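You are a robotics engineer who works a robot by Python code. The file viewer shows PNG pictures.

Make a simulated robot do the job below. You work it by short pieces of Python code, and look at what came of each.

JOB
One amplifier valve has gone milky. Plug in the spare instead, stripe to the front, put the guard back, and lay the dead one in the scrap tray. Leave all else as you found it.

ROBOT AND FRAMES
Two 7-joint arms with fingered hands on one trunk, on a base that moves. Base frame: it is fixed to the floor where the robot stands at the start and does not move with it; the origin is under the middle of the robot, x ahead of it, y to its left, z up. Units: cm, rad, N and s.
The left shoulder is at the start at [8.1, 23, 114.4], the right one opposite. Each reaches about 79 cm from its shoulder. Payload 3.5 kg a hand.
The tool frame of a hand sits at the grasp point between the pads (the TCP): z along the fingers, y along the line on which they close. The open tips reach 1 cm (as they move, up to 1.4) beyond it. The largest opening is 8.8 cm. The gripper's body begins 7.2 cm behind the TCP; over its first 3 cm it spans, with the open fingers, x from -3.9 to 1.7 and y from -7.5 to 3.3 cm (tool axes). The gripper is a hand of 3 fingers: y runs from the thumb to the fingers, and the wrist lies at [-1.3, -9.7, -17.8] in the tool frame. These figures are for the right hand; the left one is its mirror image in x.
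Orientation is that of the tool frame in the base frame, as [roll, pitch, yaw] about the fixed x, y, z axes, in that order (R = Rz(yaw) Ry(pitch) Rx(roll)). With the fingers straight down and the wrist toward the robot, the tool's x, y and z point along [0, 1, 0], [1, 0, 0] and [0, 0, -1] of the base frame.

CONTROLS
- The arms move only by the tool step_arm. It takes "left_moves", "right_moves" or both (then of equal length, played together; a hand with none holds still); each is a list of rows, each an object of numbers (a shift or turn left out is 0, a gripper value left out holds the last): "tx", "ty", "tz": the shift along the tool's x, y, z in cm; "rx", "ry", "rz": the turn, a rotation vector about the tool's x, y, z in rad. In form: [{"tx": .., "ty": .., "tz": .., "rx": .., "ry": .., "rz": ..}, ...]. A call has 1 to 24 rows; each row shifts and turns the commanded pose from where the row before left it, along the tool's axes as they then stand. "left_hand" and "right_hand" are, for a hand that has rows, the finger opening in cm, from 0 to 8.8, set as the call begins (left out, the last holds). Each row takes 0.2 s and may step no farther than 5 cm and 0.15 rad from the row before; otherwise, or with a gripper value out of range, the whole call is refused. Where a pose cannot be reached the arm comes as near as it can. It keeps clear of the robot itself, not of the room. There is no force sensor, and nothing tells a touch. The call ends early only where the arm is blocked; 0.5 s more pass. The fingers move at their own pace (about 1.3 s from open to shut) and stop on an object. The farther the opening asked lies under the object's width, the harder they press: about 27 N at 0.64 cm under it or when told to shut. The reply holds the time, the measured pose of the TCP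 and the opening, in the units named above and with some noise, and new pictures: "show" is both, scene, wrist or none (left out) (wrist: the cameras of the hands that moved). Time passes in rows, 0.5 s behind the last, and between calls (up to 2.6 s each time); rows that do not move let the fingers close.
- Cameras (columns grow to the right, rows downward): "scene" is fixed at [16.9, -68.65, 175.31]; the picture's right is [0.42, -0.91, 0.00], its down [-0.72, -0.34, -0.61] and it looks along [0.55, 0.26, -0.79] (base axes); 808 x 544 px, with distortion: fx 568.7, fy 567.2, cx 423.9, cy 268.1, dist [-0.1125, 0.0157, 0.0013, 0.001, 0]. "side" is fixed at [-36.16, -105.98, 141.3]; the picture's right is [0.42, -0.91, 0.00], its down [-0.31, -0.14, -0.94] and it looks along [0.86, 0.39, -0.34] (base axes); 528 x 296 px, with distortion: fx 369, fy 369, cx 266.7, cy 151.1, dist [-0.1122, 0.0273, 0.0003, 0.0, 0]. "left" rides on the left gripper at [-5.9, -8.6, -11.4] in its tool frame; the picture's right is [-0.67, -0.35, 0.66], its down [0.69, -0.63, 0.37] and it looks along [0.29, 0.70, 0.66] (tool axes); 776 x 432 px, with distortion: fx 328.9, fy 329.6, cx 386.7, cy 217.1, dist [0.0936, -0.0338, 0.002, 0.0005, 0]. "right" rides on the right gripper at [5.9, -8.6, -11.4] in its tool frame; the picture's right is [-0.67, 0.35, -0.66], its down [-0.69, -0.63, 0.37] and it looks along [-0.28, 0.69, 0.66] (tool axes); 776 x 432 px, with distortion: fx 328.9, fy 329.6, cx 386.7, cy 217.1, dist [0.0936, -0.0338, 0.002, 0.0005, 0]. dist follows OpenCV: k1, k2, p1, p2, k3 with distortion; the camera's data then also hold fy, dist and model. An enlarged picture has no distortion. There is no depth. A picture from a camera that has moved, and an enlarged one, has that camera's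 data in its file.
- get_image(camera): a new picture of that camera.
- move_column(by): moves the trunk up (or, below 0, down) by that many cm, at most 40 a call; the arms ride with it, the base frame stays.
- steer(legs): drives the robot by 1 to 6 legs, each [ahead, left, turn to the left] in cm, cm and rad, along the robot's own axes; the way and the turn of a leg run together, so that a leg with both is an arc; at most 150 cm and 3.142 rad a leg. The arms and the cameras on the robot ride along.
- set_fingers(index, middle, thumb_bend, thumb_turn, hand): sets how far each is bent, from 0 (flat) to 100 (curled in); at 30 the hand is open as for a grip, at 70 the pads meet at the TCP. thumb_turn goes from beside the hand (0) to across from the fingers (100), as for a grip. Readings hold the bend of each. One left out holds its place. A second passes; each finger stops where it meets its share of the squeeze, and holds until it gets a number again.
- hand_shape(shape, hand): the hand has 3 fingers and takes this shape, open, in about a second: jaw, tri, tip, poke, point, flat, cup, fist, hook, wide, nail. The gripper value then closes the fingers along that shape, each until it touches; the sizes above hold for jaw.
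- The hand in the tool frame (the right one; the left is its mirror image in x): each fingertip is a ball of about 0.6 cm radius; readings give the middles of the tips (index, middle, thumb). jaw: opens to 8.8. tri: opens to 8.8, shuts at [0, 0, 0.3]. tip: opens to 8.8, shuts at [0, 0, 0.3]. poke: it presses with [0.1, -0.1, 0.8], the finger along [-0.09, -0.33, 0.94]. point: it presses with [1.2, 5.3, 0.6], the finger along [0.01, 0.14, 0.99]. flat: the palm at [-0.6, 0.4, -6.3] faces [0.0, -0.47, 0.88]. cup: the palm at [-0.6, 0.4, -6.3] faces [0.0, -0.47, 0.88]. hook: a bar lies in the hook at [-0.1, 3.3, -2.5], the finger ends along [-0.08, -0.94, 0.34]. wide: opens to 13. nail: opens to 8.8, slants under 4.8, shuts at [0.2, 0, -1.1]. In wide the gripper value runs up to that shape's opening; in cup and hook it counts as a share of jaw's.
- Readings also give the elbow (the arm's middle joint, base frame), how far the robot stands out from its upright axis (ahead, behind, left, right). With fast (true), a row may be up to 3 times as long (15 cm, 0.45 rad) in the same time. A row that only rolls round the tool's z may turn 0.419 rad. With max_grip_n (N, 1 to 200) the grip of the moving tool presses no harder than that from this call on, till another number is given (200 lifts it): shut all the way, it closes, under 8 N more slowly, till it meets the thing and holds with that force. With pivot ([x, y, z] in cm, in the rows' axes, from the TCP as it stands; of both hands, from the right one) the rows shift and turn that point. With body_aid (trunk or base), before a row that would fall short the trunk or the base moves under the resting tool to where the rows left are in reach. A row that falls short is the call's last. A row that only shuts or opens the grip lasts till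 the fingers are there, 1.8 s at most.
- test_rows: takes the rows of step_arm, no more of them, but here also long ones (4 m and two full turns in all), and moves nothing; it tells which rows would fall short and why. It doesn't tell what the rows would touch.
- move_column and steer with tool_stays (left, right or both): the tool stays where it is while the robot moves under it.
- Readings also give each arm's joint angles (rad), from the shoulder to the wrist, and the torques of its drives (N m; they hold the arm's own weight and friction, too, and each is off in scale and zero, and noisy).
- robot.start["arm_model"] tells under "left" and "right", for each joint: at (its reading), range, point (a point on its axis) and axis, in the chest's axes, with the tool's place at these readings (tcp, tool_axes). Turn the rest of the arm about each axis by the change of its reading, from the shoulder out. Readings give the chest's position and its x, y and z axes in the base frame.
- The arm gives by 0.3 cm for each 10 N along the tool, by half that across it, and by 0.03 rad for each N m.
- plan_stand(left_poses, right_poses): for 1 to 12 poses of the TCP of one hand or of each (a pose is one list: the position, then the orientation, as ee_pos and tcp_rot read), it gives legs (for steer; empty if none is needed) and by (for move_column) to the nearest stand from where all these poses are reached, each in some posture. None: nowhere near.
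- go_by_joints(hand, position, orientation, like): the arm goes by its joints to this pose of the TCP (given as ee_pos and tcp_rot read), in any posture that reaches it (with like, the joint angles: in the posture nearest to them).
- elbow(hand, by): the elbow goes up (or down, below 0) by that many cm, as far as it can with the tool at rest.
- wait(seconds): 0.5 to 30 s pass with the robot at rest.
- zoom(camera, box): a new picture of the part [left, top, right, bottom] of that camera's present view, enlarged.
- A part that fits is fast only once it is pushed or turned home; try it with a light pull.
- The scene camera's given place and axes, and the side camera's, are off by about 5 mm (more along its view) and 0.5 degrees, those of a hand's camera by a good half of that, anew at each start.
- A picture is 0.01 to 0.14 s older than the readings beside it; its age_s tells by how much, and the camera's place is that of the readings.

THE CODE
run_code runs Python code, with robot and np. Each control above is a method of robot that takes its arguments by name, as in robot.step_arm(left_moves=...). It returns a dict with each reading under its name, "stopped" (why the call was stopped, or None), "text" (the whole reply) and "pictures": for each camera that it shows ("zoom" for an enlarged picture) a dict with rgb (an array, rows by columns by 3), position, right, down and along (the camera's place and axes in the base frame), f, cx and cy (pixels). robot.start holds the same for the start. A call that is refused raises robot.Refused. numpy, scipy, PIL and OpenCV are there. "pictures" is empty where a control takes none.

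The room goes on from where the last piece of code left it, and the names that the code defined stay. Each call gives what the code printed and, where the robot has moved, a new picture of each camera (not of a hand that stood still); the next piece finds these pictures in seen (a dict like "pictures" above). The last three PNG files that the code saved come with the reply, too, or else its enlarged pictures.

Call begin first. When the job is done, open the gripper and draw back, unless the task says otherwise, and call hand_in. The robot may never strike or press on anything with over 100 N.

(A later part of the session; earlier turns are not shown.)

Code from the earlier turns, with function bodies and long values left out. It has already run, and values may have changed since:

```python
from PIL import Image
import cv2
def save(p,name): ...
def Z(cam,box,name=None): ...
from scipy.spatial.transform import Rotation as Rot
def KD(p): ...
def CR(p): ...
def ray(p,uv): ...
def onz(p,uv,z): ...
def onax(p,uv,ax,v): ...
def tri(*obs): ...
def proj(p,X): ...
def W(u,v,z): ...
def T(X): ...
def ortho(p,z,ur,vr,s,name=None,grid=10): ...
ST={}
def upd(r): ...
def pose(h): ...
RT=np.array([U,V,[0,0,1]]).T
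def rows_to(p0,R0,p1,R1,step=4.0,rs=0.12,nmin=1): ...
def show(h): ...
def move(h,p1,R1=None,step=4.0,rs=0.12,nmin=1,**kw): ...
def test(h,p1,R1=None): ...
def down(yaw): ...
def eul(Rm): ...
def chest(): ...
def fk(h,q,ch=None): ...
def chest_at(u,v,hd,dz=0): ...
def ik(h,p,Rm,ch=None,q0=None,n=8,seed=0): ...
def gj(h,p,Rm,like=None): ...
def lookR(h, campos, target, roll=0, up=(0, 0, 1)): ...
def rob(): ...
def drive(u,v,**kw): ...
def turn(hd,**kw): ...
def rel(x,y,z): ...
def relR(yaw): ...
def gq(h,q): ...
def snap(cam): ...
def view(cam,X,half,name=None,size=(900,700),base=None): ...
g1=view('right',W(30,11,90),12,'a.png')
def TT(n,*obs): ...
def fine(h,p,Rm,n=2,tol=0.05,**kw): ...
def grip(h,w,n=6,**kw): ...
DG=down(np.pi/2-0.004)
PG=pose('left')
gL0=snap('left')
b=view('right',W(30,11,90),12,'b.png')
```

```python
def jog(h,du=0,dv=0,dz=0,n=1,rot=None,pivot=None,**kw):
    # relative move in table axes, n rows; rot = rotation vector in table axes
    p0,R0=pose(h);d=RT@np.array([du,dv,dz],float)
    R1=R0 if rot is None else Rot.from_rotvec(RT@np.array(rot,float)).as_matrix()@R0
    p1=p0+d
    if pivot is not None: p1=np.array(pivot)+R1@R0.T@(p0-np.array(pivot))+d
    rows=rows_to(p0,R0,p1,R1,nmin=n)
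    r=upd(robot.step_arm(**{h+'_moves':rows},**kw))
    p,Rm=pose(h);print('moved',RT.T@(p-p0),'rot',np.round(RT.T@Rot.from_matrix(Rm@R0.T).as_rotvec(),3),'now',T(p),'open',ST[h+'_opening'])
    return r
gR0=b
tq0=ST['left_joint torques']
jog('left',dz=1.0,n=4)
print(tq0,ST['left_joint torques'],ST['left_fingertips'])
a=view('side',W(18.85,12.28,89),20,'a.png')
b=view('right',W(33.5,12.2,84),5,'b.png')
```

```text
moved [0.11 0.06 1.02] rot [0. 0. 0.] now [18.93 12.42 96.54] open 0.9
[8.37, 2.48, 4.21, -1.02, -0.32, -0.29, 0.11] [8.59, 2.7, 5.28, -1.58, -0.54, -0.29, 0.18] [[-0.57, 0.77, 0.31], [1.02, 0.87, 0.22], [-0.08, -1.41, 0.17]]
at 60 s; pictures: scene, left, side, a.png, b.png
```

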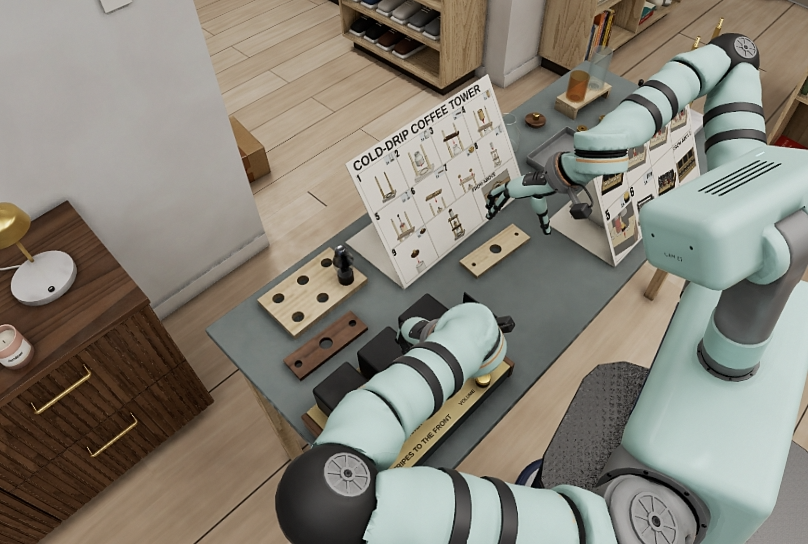

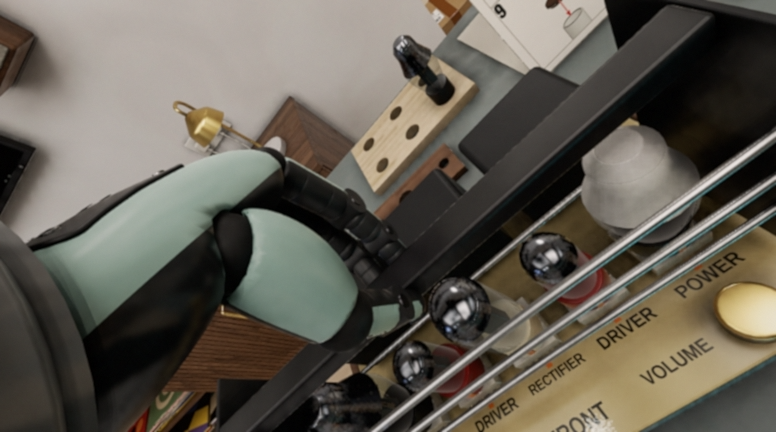

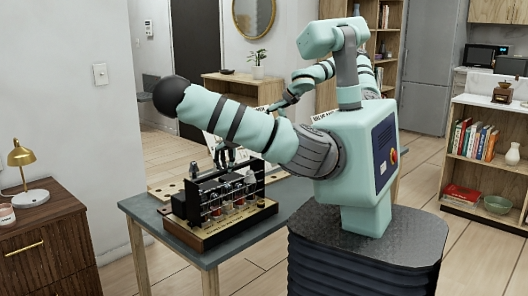

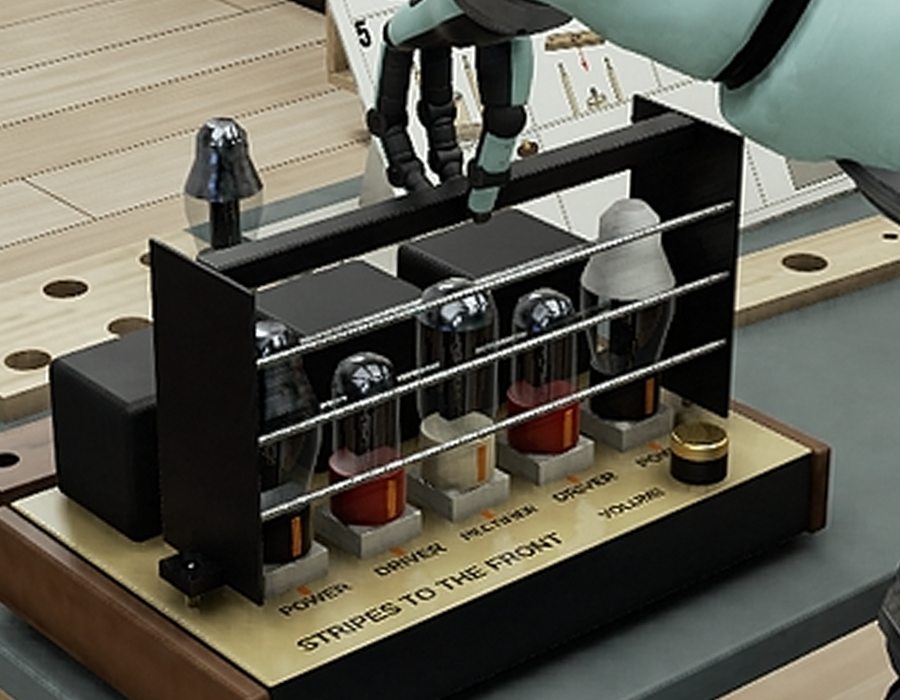

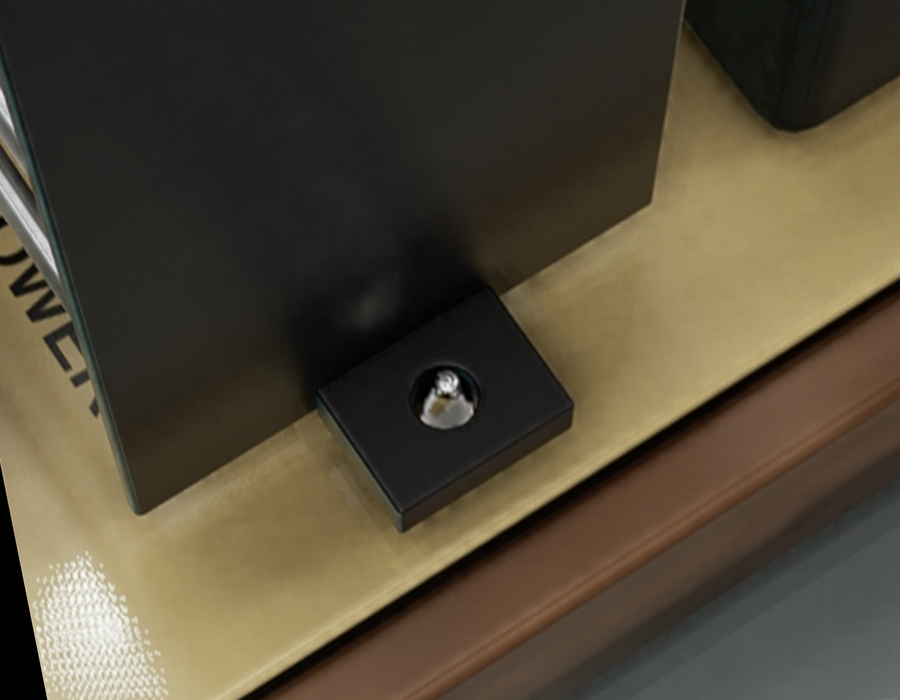

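```python
move('left',PG[0]+[0,0,3.0],PG[1],step=0.5)
show('left');print(ST['left_fingertips'])
a=view('side',W(18.85,12.28,89),20,'a.png')
b=view('right',W(33.5,12.2,84),5,'b.png')
gL1=snap('left')
Image.fromarray(cv2.addWeighted(gL0['rgb'],.5,gL1['rgb'],.5,0)).save('c.png')
```

```text
err [-0.02 -0.1   0.08] rot [-0.  0. -0.]
left T [18.83 12.26 98.6 ] x [-1.  0.  0.] y [ 0.  1. -0.] z [-0. -0. -1.] open 0.89 q [2.119, 1.086, -1.73, 2.382, -2.409, 1.367, -1.822] elbow [ -8.    -4.79 127.33]
[[-0.57, 0.77, 0.31], [0.99, 0.92, 0.24], [0.04, -1.39, 0.18]]
at 61 s; pictures: scene, left, side, a.png, b.png, c.png
```

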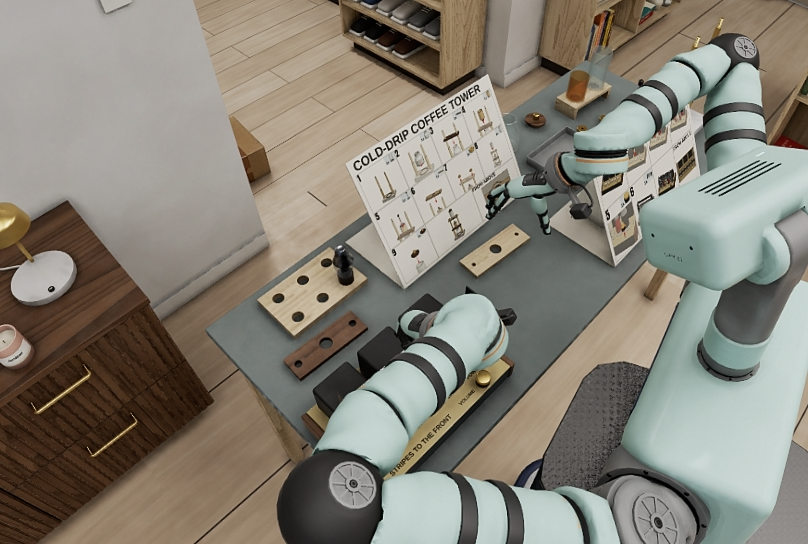

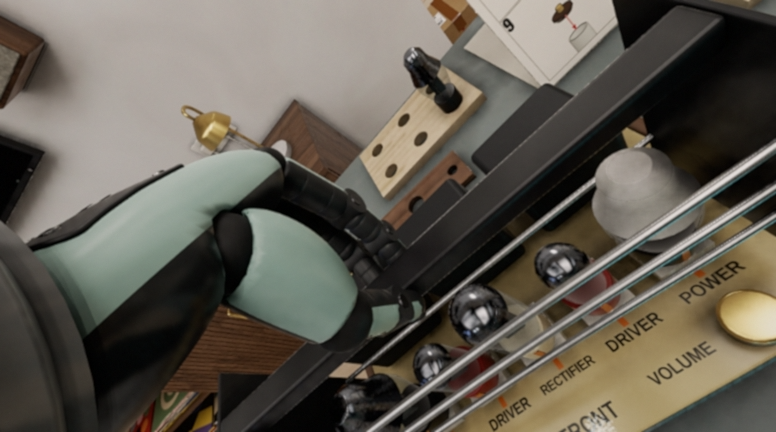

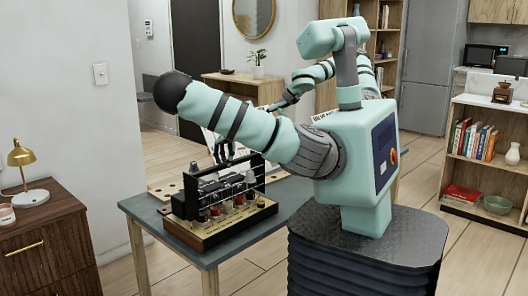

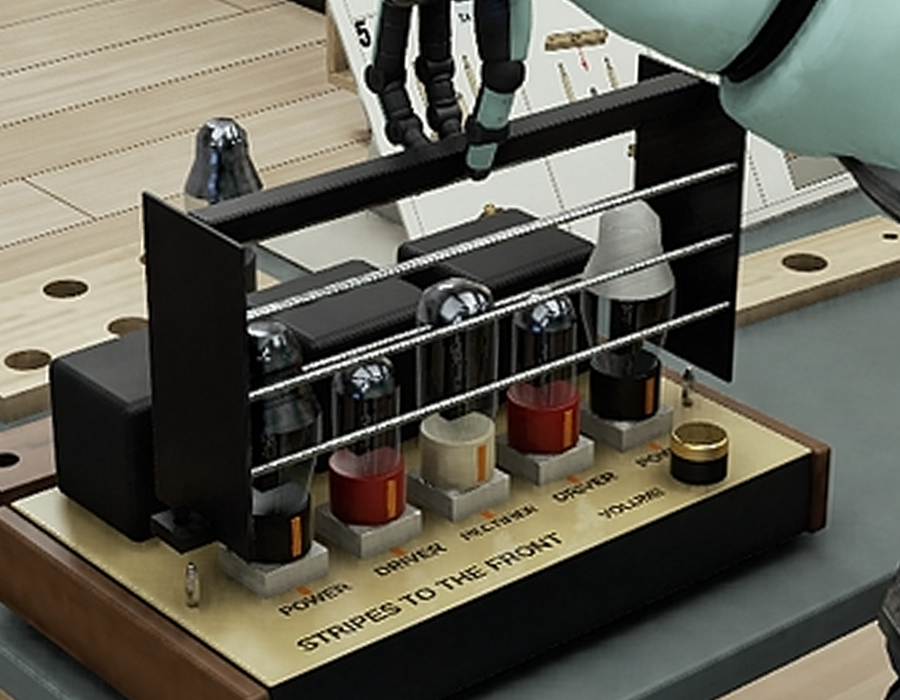

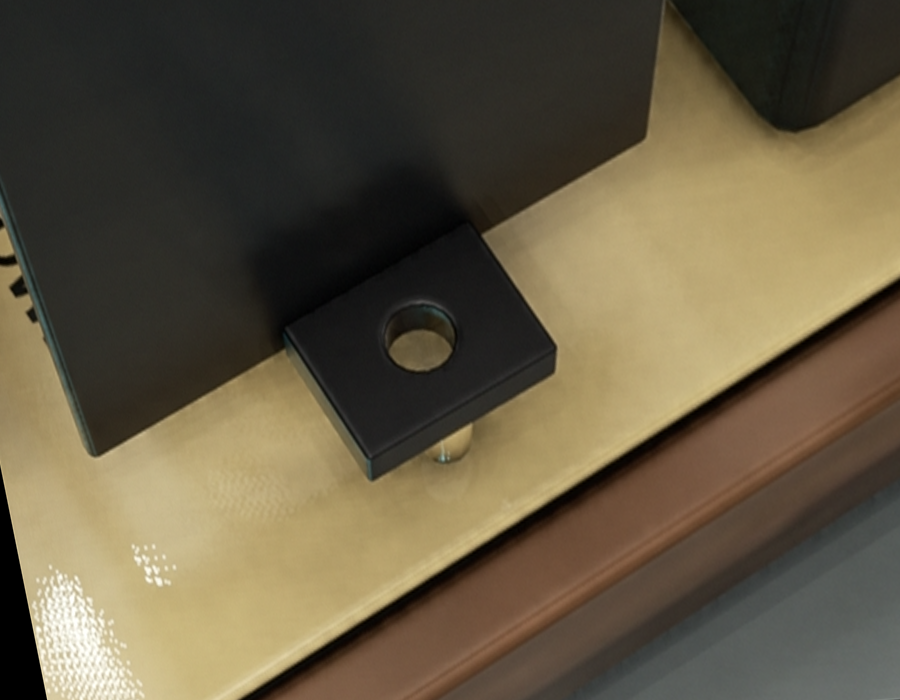

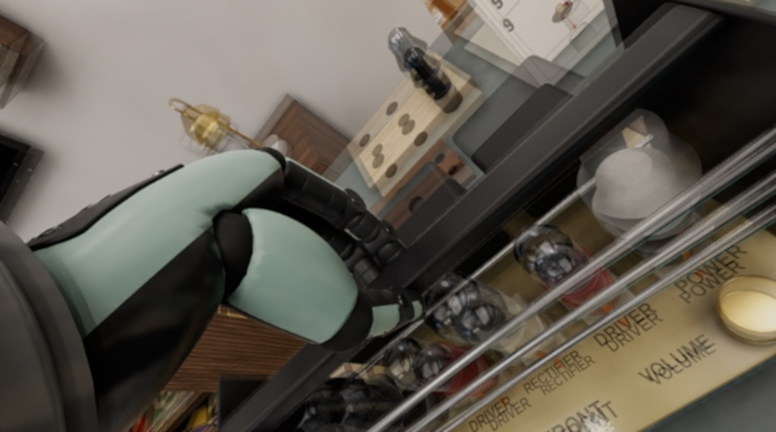

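```python
Rg=Rot.from_rotvec([0,0,0.02]).as_matrix()@PG[1]
move('left',PG[0]+[0,0,4.0],Rg,step=0.5)
move('left',PG[0]+[0,0,8.0],Rg,step=0.7)
a=view('side',W(18.85,12.28,94),20,'a.png')
move('left',PG[0]+[0,0,15.0],Rg,step=0.8)
show('left')
b=view('side',W(18.85,12.28,98),22,'b.png')
test('right',W(82,6,114),down(np.radians(75)))
```

```text
err [-0.02  0.02 -0.08] rot [ 0.01  0.   -0.  ]
err [-0.03  0.04 -0.02] rot [ 0.01  0.   -0.  ]
err [ 0.09  0.01 -0.03] rot [-0.   -0.    0.01]
left T [ 18.9   12.4  110.49] x [-1.   -0.03 -0.  ] y [-0.03  1.   -0.  ] z [ 0. -0. -1.] open 0.86 q [2.342, 1.185, -1.581, 2.244, -2.021, 1.475, -2.129] elbow [ -8.33  -9.   132.  ]
right hand would fall short: row 1, 2, 4 (row 1: joint 4, 7 at its end (1 is at the shoulder); short by 4.9 cm and 0.087 rad; another posture of the arm reaches the last pose; with body_aid the robot looks for a place from which the rows are in reach)
right fingertips at the last pose, as now bent (base frame): [[116.2, -71.1, 114.0], [117.4, -71.8, 113.9], [111.2, -79.6, 114.0]]
at 65 s; pictures: scene, left, side, a.png, b.png
```

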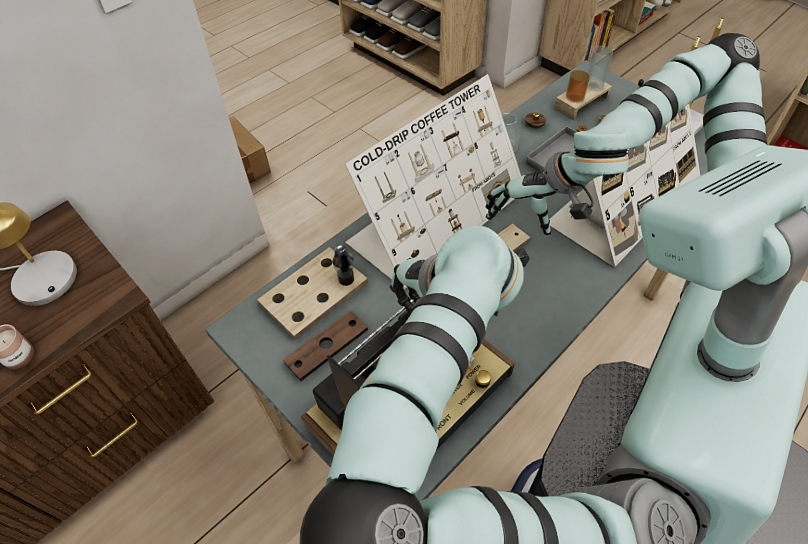

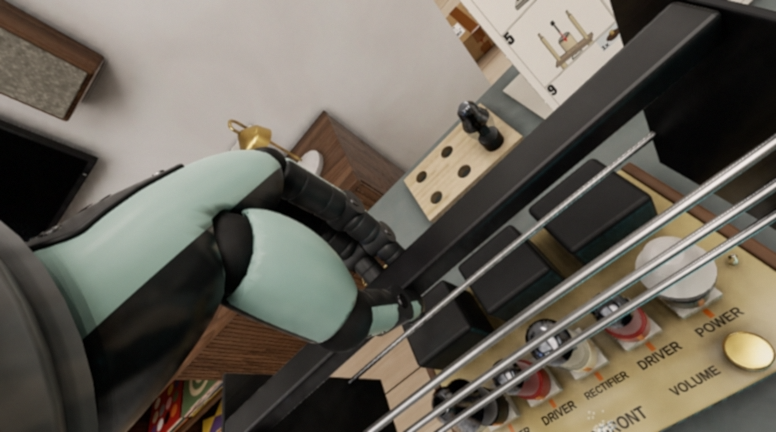

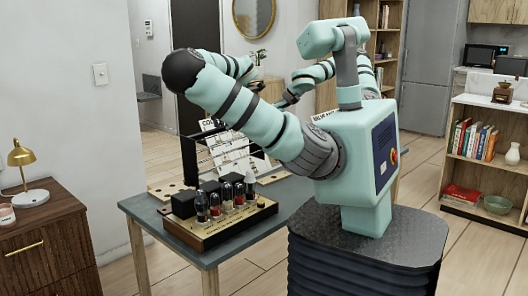

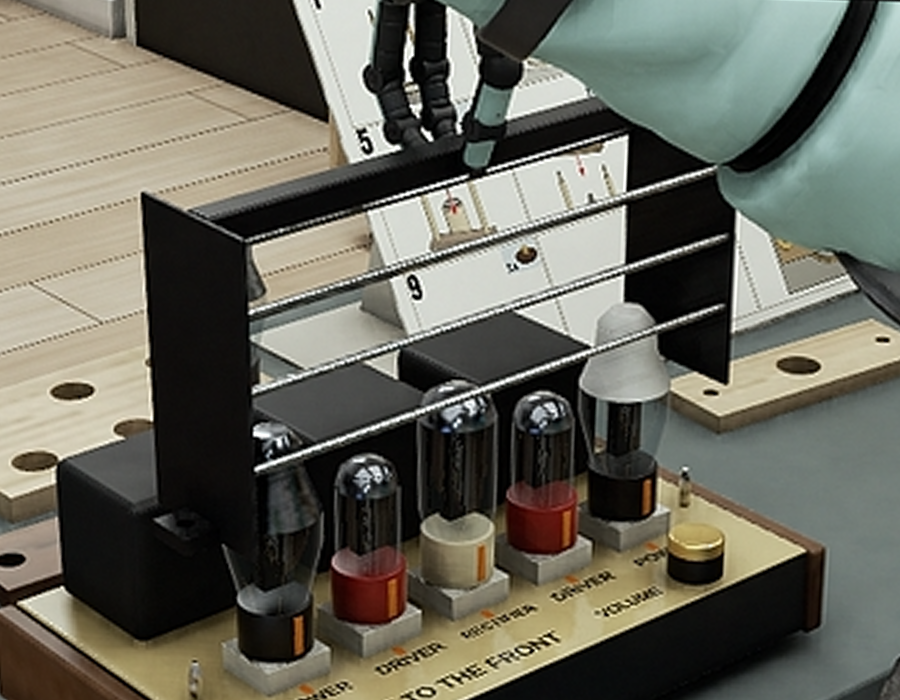

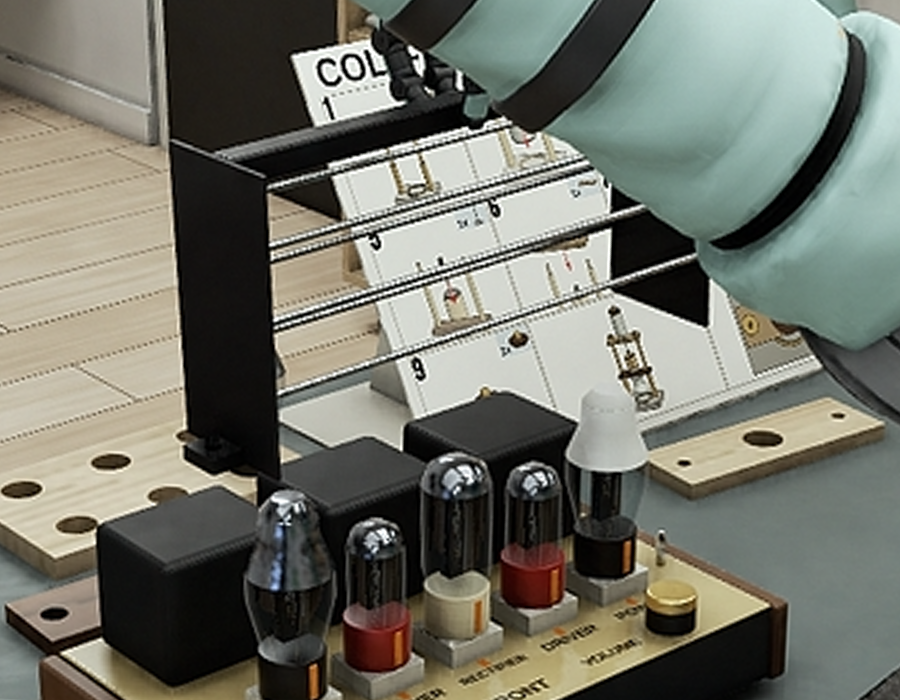

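```python
def path_rows(h,wps,step=4.0,rs=0.12):
    p0,R0=pose(h);rows=[]
    for p1,R1 in wps:
        rows+=rows_to(p0,R0,np.array(p1,float),R1,step,rs);p0,R0=np.array(p1,float),R1
    return rows
def tpath(h,wps):
    rows=path_rows(h,wps,6,0.2)
    if len(rows)>24: rows=path_rows(h,wps,12,0.4)
    t=robot.test_rows(**{h+'_moves':rows})['text'];ok='every row is in reach' in t
    print(t.split('\n')[0]);return ok
def gpath(h,wps,step=4.0,rs=0.12,force=False,**kw):
    if not tpath(h,wps) and not force: return False
    rows=path_rows(h,wps,step,rs)
    for i in range(0,len(rows),24):
        r=upd(robot.step_arm(**{h+'_moves':rows[i:i+24]},**kw))
        if r.get('stopped'): break
    p,Rm=pose(h);print('err',RT.T@(p-wps[-1][0]),np.round(RT.T@Rot.from_matrix(Rm@wps[-1][1].T).as_rotvec(),3));show(h)
    return np.linalg.norm(p-wps[-1][0])<1
dg=lambda a:down(np.radians(a))
gpath('right',[(W(48,24,113),dg(105)),(W(70,26,115),dg(80)),(W(92,14,115),dg(55))])
```

```text
every row is in reach
err [0.14 0.01 0.22] [ 0. -0.  0.]
right T [ 92.14  14.01 115.22] x [-0.82  0.57 -0.  ] y [0.57 0.82 0.  ] z [ 0.  0. -1.] open 8.78 q [1.529, 2.463, -1.194, 1.763, -1.909, 1.513, -3.019] elbow [ 83.7  -22.27 124.83]
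at 70 s; pictures: scene, right, side
```

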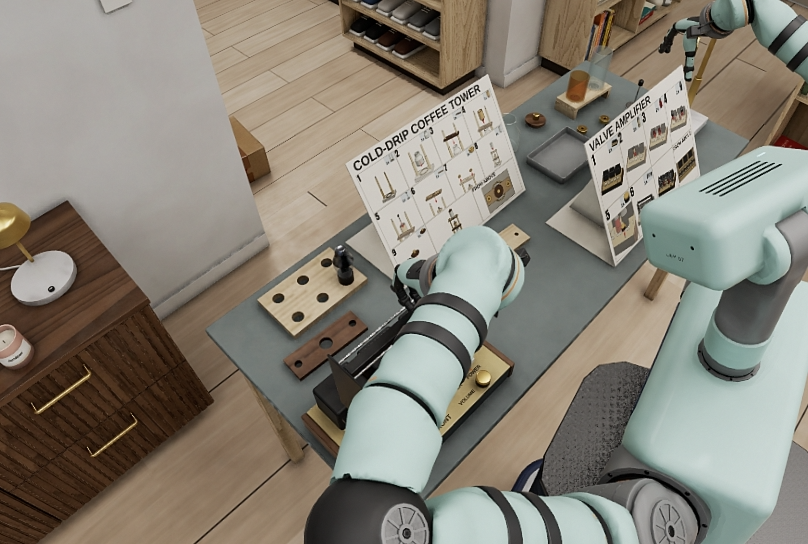

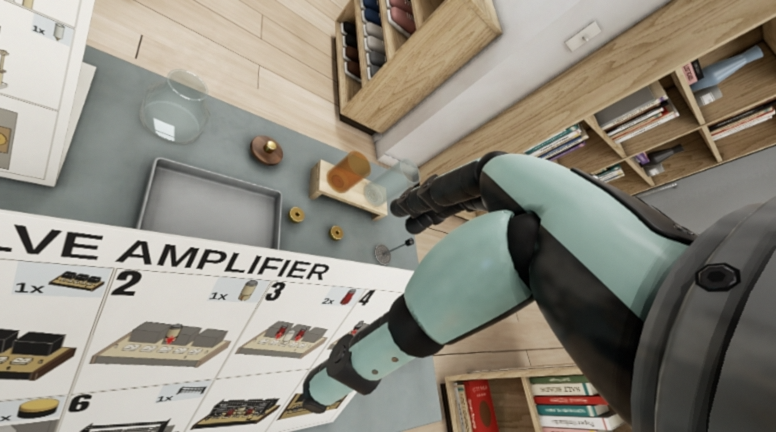

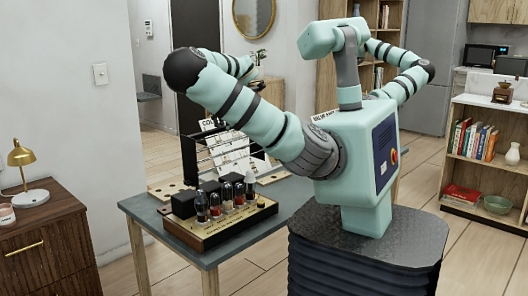

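```python
trayR=snap('right')
Z('right',[0,230,390,432],'a.png')
gpath('left',[(W(53.7,12.4,110.5),Rg)],step=2)
b=view('left',W(66,12,76),12,'b.png')
c=view('side',W(50,12,90),25,'c.png')
```

```text
left hand would fall short: row 6 (row 6: the arm would meet the robot's body; short by 4.9 cm and 0.0 rad; no clear posture reaches the last pose from here; it does with the base -7.1 cm ahead and -7.1 to the left; it does with the tool turned by [-0.087, -0.244, 0.0] rad about the base axes; with body_aid the robot looks for a place from which the rows are in reach)
at 70 s; pictures: scene, side, a.png, b.png, c.png
```

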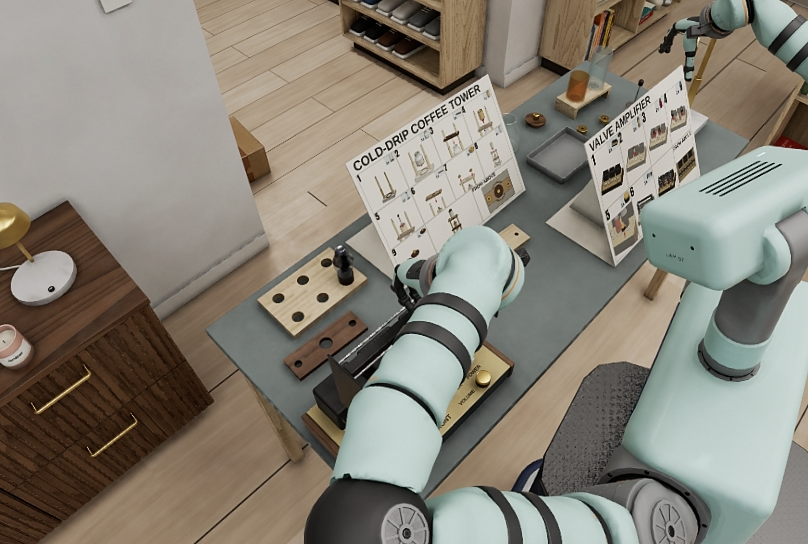

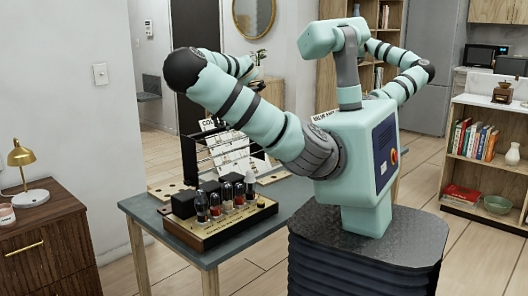

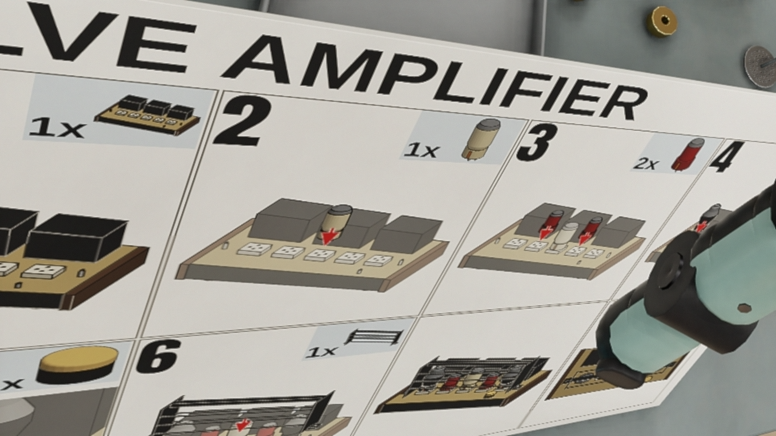

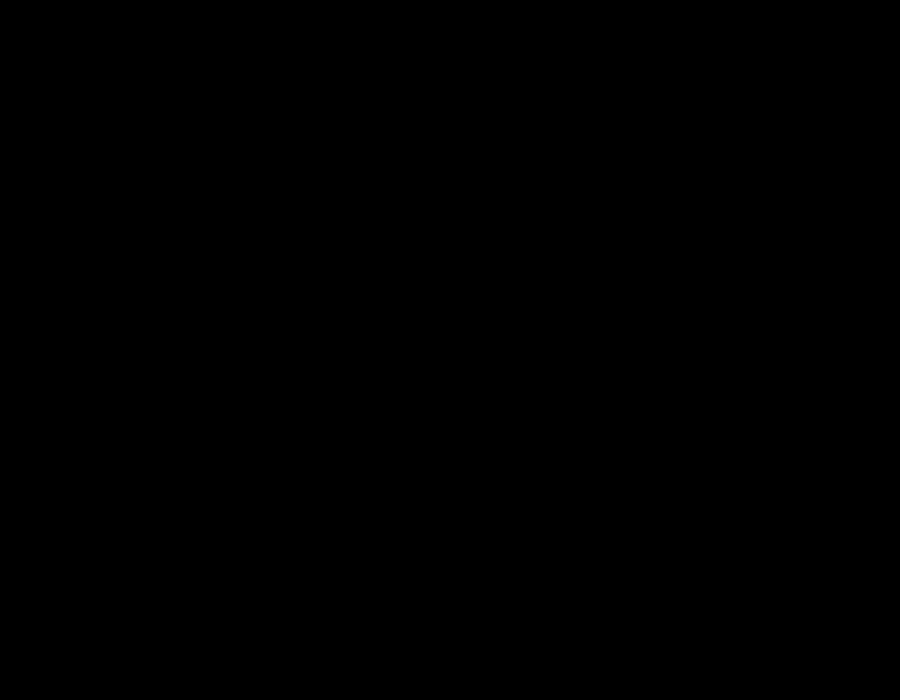

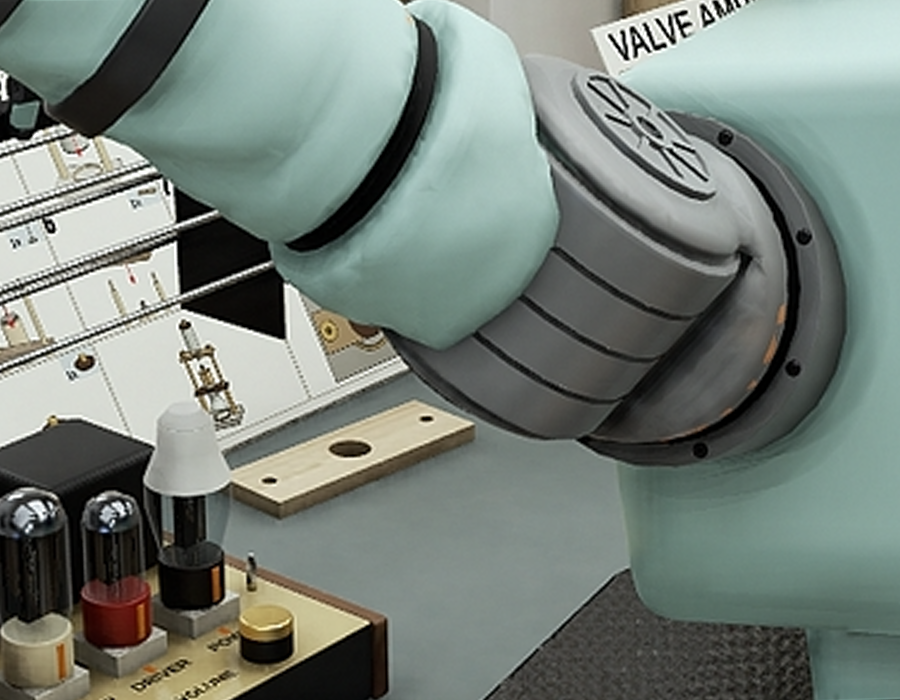

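```python
gpath('left',[(W(18.9,12.4,112),Rg)],step=1)
turn(np.radians(82))
show('left');show('right')
gpath('left',[(W(53.7,12.4,110.5),Rg)],step=2,rs=0.05)
b=view('left',W(66,12,76),12,'b.png')
```

```text
every row is in reach
err [-0.05 -0.1   0.1 ] [-0. -0. -0.]
left T [ 18.85  12.3  112.1 ] x [-1.   -0.02 -0.  ] y [-0.02  1.   -0.01] z [ 0.   -0.01 -1.  ] open 0.81 q [2.384, 1.197, -1.585, 2.215, -1.969, 1.478, -2.182] elbow [ -8.23  -9.44 132.75]
[ 35.16 -27.57   1.42]
left T [ 33.26  15.44 112.15] x [-0.95  0.32 -0.  ] y [ 0.32  0.95 -0.01] z [-0.   -0.01 -1.  ] open 0.81 q [2.386, 1.197, -1.585, 2.217, -1.969, 1.48, -2.182] elbow [  0.19   3.93 132.47]
right T [102.73  -7.57 115.18] x [-0.58  0.81 -0.  ] y [0.81 0.58 0.  ] z [ 0.01 -0.   -1.  ] open 8.78 q [1.531, 2.463, -1.194, 1.765, -1.908, 1.513, -3.019] elbow [ 82.28 -38.62 125.05]
every row is in reach
err [-0.13  0.09 -0.02] [-0. -0.  0.]
left T [ 53.57  12.49 110.48] x [-1.   -0.02  0.  ] y [-0.02  1.   -0.  ] z [ 0. -0. -1.] open 0.81 q [2.506, 0.393, -1.599, 1.602, -1.977, 1.733, -1.815] elbow [ 24.26   4.21 134.33]
at 76 s; pictures: scene, right, left, side, b.png
```

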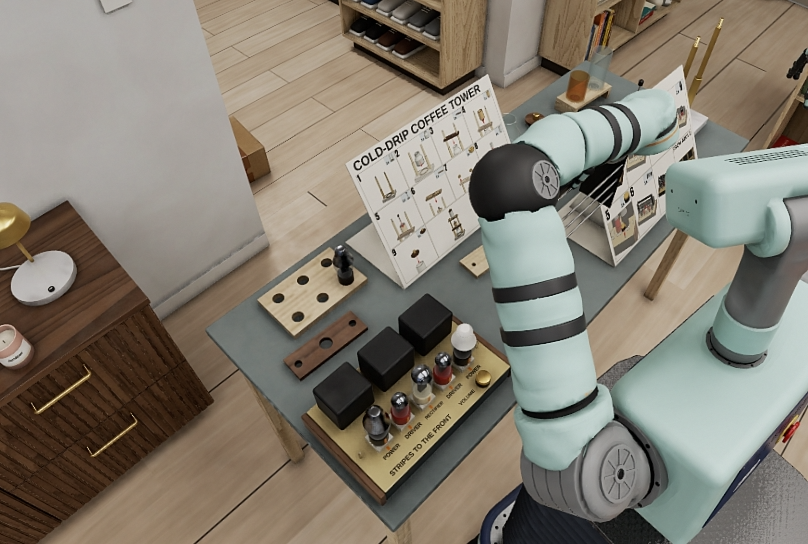

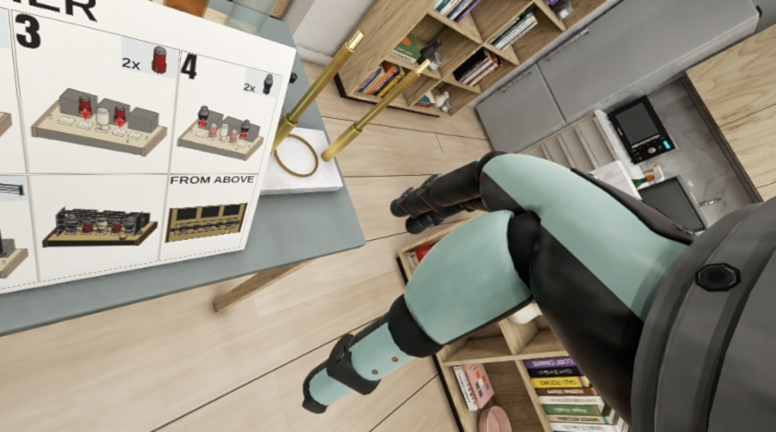

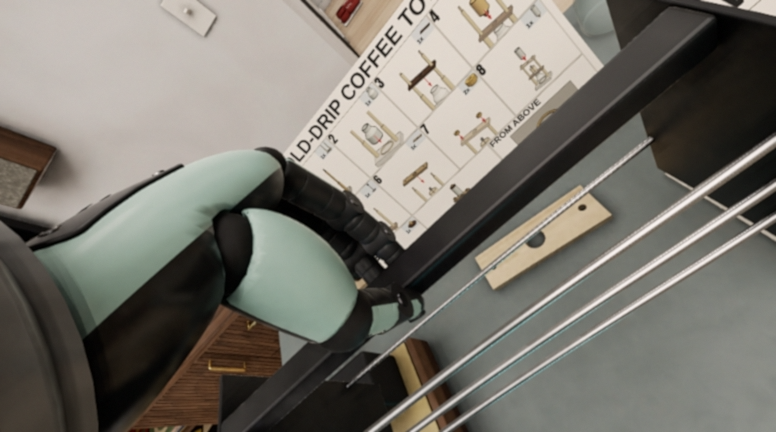

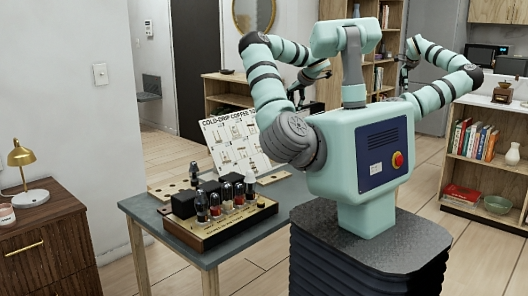

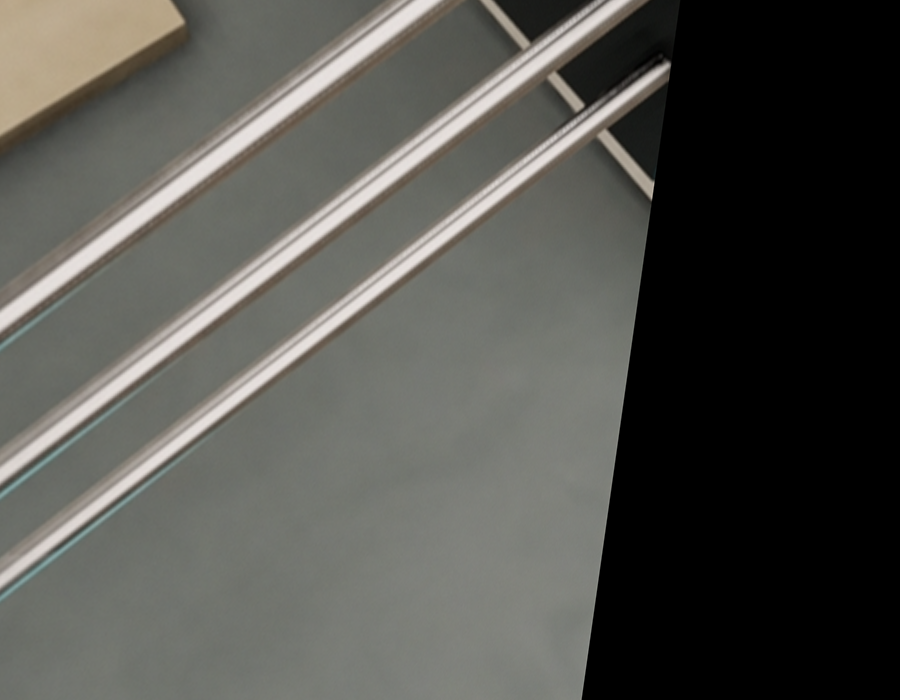

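```python
pl=seen['left']
print('card',[T(onz(pl,uv,75.2)) for uv in [(664,176),(720,207),(775,241)]])
print('amp',[T(onz(pl,uv,81.3)) for uv in [(419,340),(435,385)]])
print('board',[T(onz(pl,uv,76.5)) for uv in [(493,288),(611,214)]])
gpath('left',[(W(53.7,12.4,98),Rg)],step=1.5)
pl2=snap('left')
c=view('side',W(42,12,82),14,'c.png')
b=view('scene',W(68,12,80),12,'b.png')
```

```text
card [array([72.97, 24.24, 75.2 ]), array([73.15, 18.14, 75.2 ]), array([73.09, 13.07, 75.2 ])]
amp [array([36.83, 23.88, 81.3 ]), array([36.3 , 17.94, 81.3 ])]
board [array([48.77, 25.36, 76.5 ]), array([66.03, 23.76, 76.5 ])]
every row is in reach
err [-0.05  0.06 -0.21] [-0.  0. -0.]
left T [53.65 12.46 97.79] x [-1.   -0.02  0.  ] y [-0.02  1.   -0.  ] z [-0. -0. -1.] open 0.81 q [2.325, 0.265, -1.707, 1.71, -2.145, 1.599, -1.51] elbow [ 26.92   7.33 128.4 ]
at 78 s; pictures: scene, left, side, c.png, b.png
```

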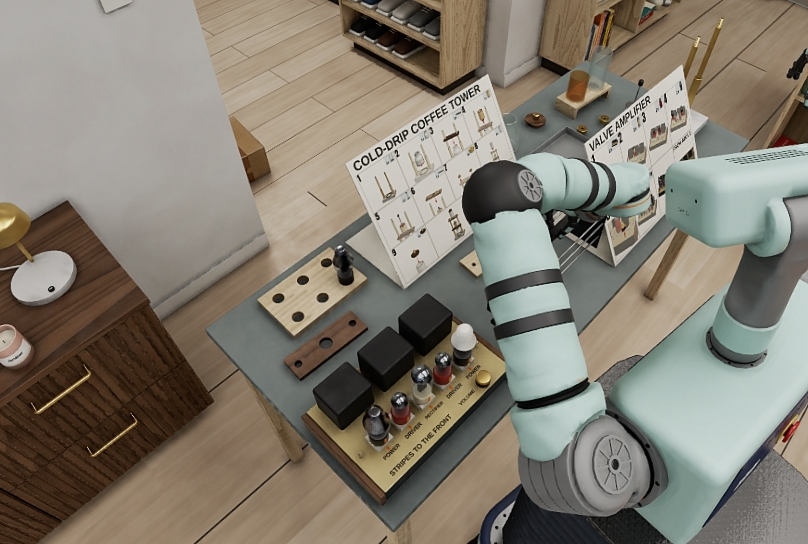

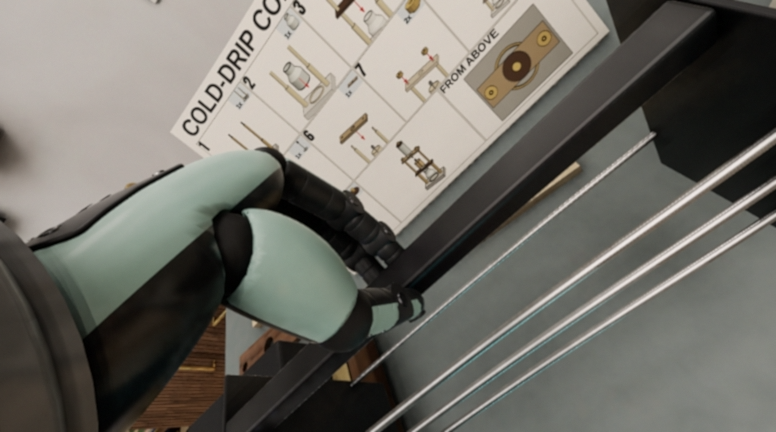

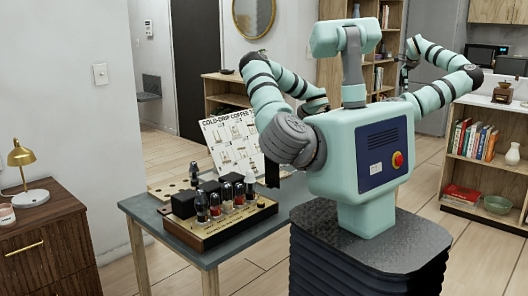

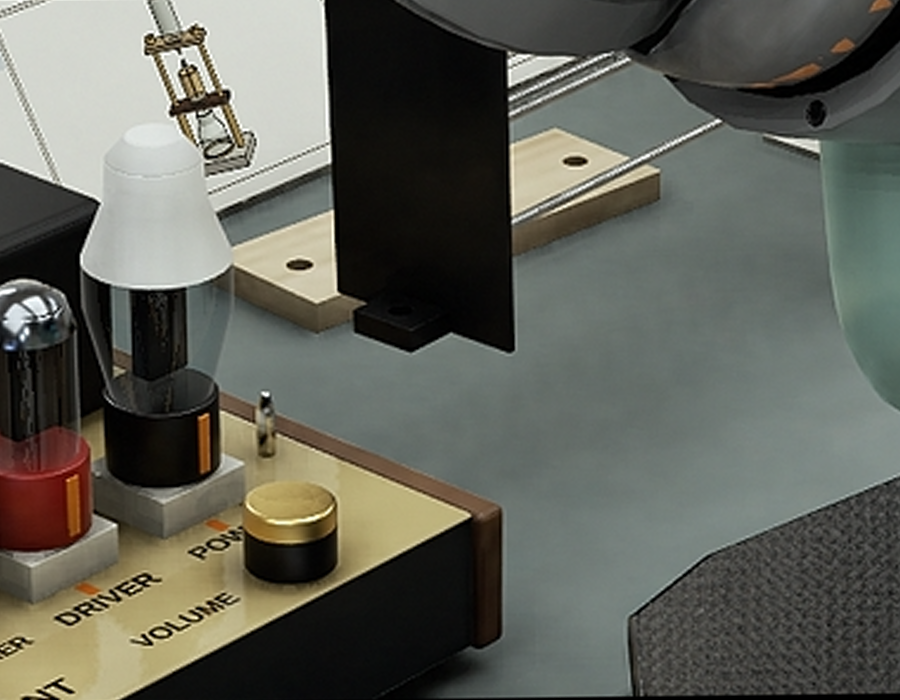

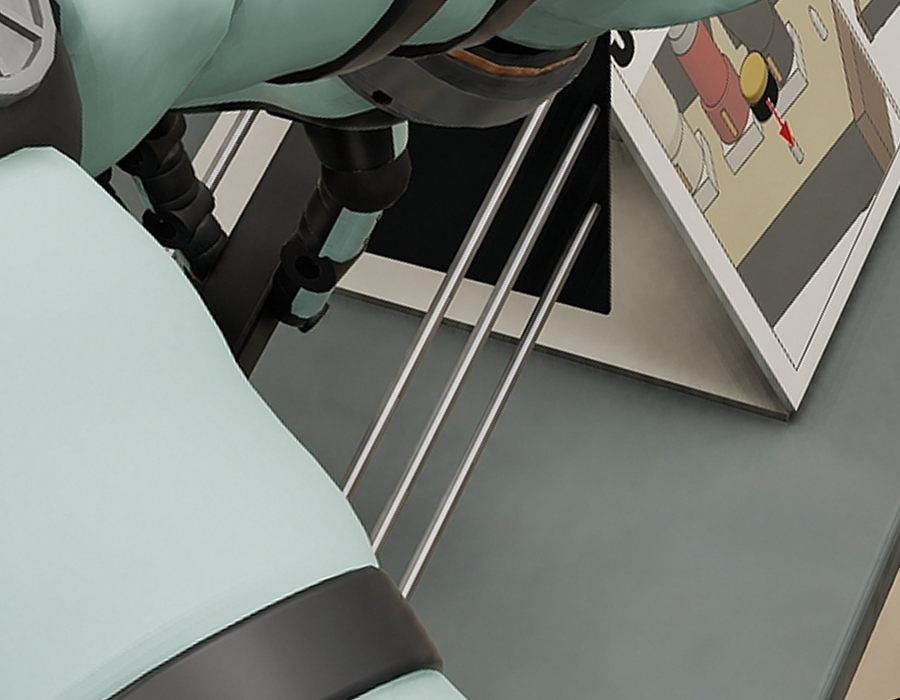

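```python
X=TT('board FL top',(pl,(493,288)),(c,(318,303)))
print(T(onax(c,(318,331),1,W(*X)[1])))
X=TT('board FR top',(pl,(611,213)),(c,(660,169)))
print(T(onax(c,(660,200),1,W(*X)[1])))
gpath('left',[(W(54.8,12.4,96),Rg),(W(54.8,12.4,90.2),Rg)],step=1.0)
tq0=ST['left_joint torques'];print(tq0)
b=view('scene',W(68,12,78),9,'b.png')
```

```text
board FL top [49.11 24.71 77.36] [0.25 0.25]
[49.56 24.86 75.96]
board FR top [66.09 23.36 77.26] [0.17 0.17]
[66.61 23.54 75.73]
every row is in reach
err [ 0.12 -0.11  0.13] [-0.  0.  0.]
left T [54.92 12.29 90.33] x [-1.   -0.02  0.  ] y [-0.02  1.   -0.  ] z [-0. -0. -1.] open 0.81 q [2.213, 0.136, -1.782, 1.648, -2.25, 1.552, -1.395] elbow [ 29.74   7.76 123.11]
[9.29, 6.58, 4.44, -2.81, -0.54, -0.03, 0.26]
at 80 s; pictures: scene, left, side, b.png
```

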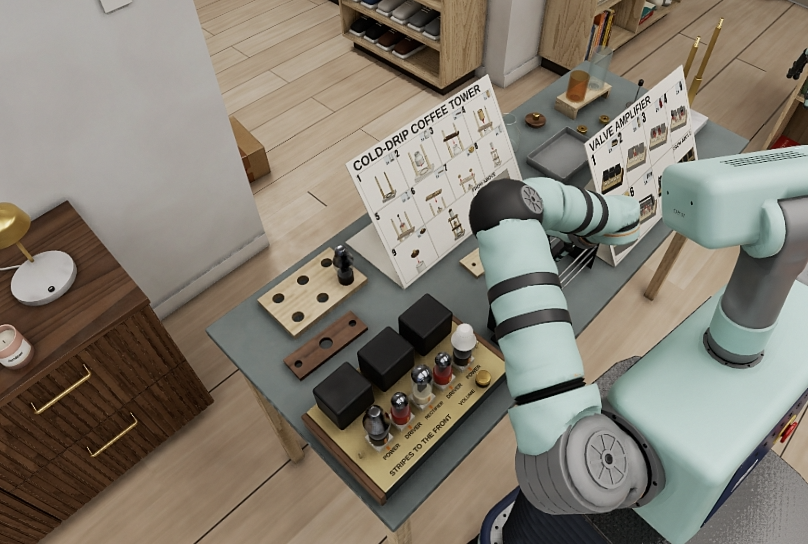

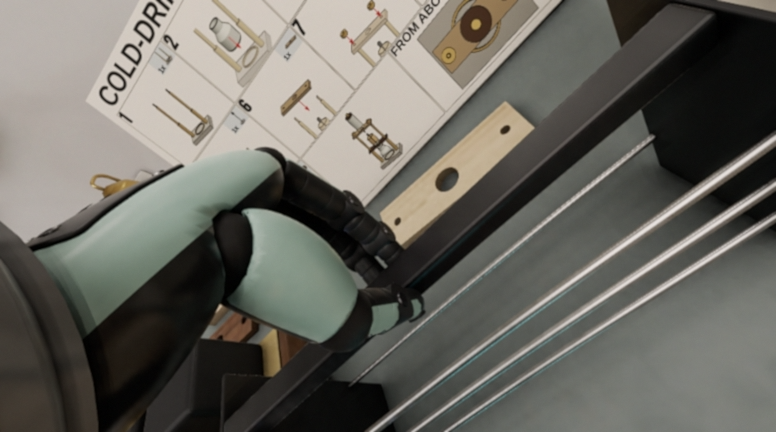

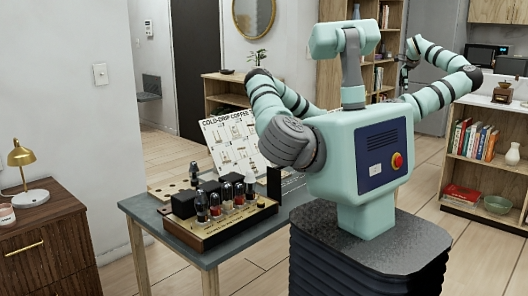

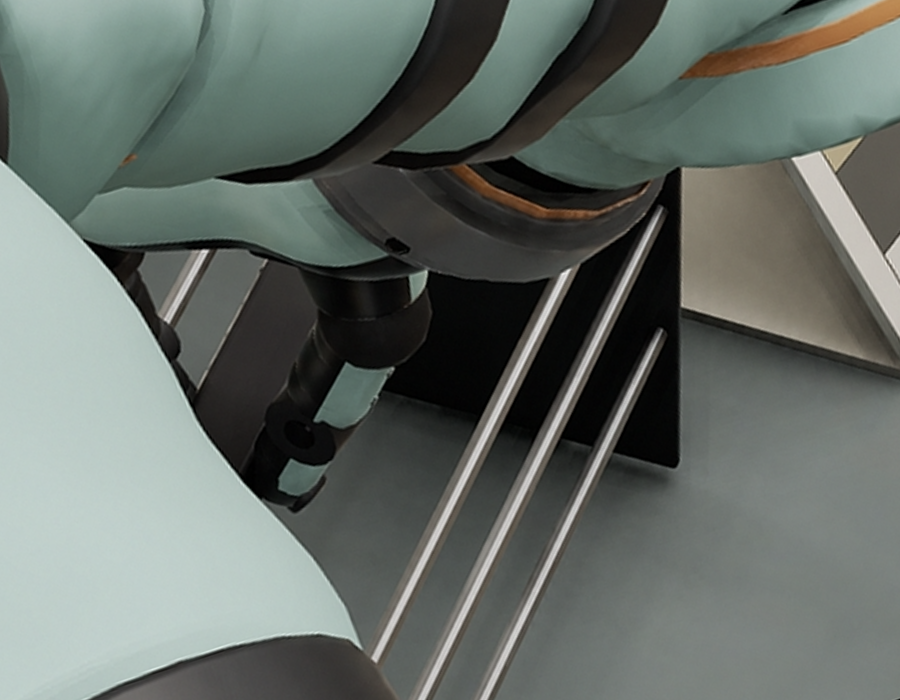

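```python
def jac(h):
    q=np.array(ST[h+'_joint angles']);p0,R0,_=fk(h,q);J=np.zeros((6,7))
    for i in range(7):
        d=np.zeros(7);d[i]=1e-4;p,Rm,_=fk(h,q+d)
        J[:3,i]=(p-p0)/1e-4/100;J[3:,i]=Rot.from_matrix(Rm@R0.T).as_rotvec()/1e-4
    return J
def force(h,tq0):
    # force of the world on the tool, table axes, from torque change
    dt=np.array(ST[h+'_joint torques'])-np.array(tq0)
    return -RT.T@np.linalg.lstsq(jac(h)[:3].T,dt,rcond=None)[0]
for i in range(4):
    jog('left',dz=-0.22,n=2)
    f=force('left',tq0);print('  F',f,ST['left_fingertips'])
    if f[2]>4: break
b=view('scene',W(68,12,78),9,'b.png')
```

```text
moved [ 0.09 -0.01 -0.24] rot [0. 0. 0.] now [55.01 12.27 90.09] open 0.84
  F [ 2.52  1.01 -2.24] [[-0.51, 0.8, 0.3], [0.91, 0.9, 0.28], [0.04, -1.39, 0.18]]
moved [-0.07 -0.03 -0.05] rot [ 0.  0. -0.] now [54.94 12.24 90.04] open 0.84
  F [-1.81 -2.22  6.51] [[-0.51, 0.8, 0.3], [0.91, 0.9, 0.28], [0.04, -1.39, 0.18]]
at 81 s; pictures: scene, side, b.png
```

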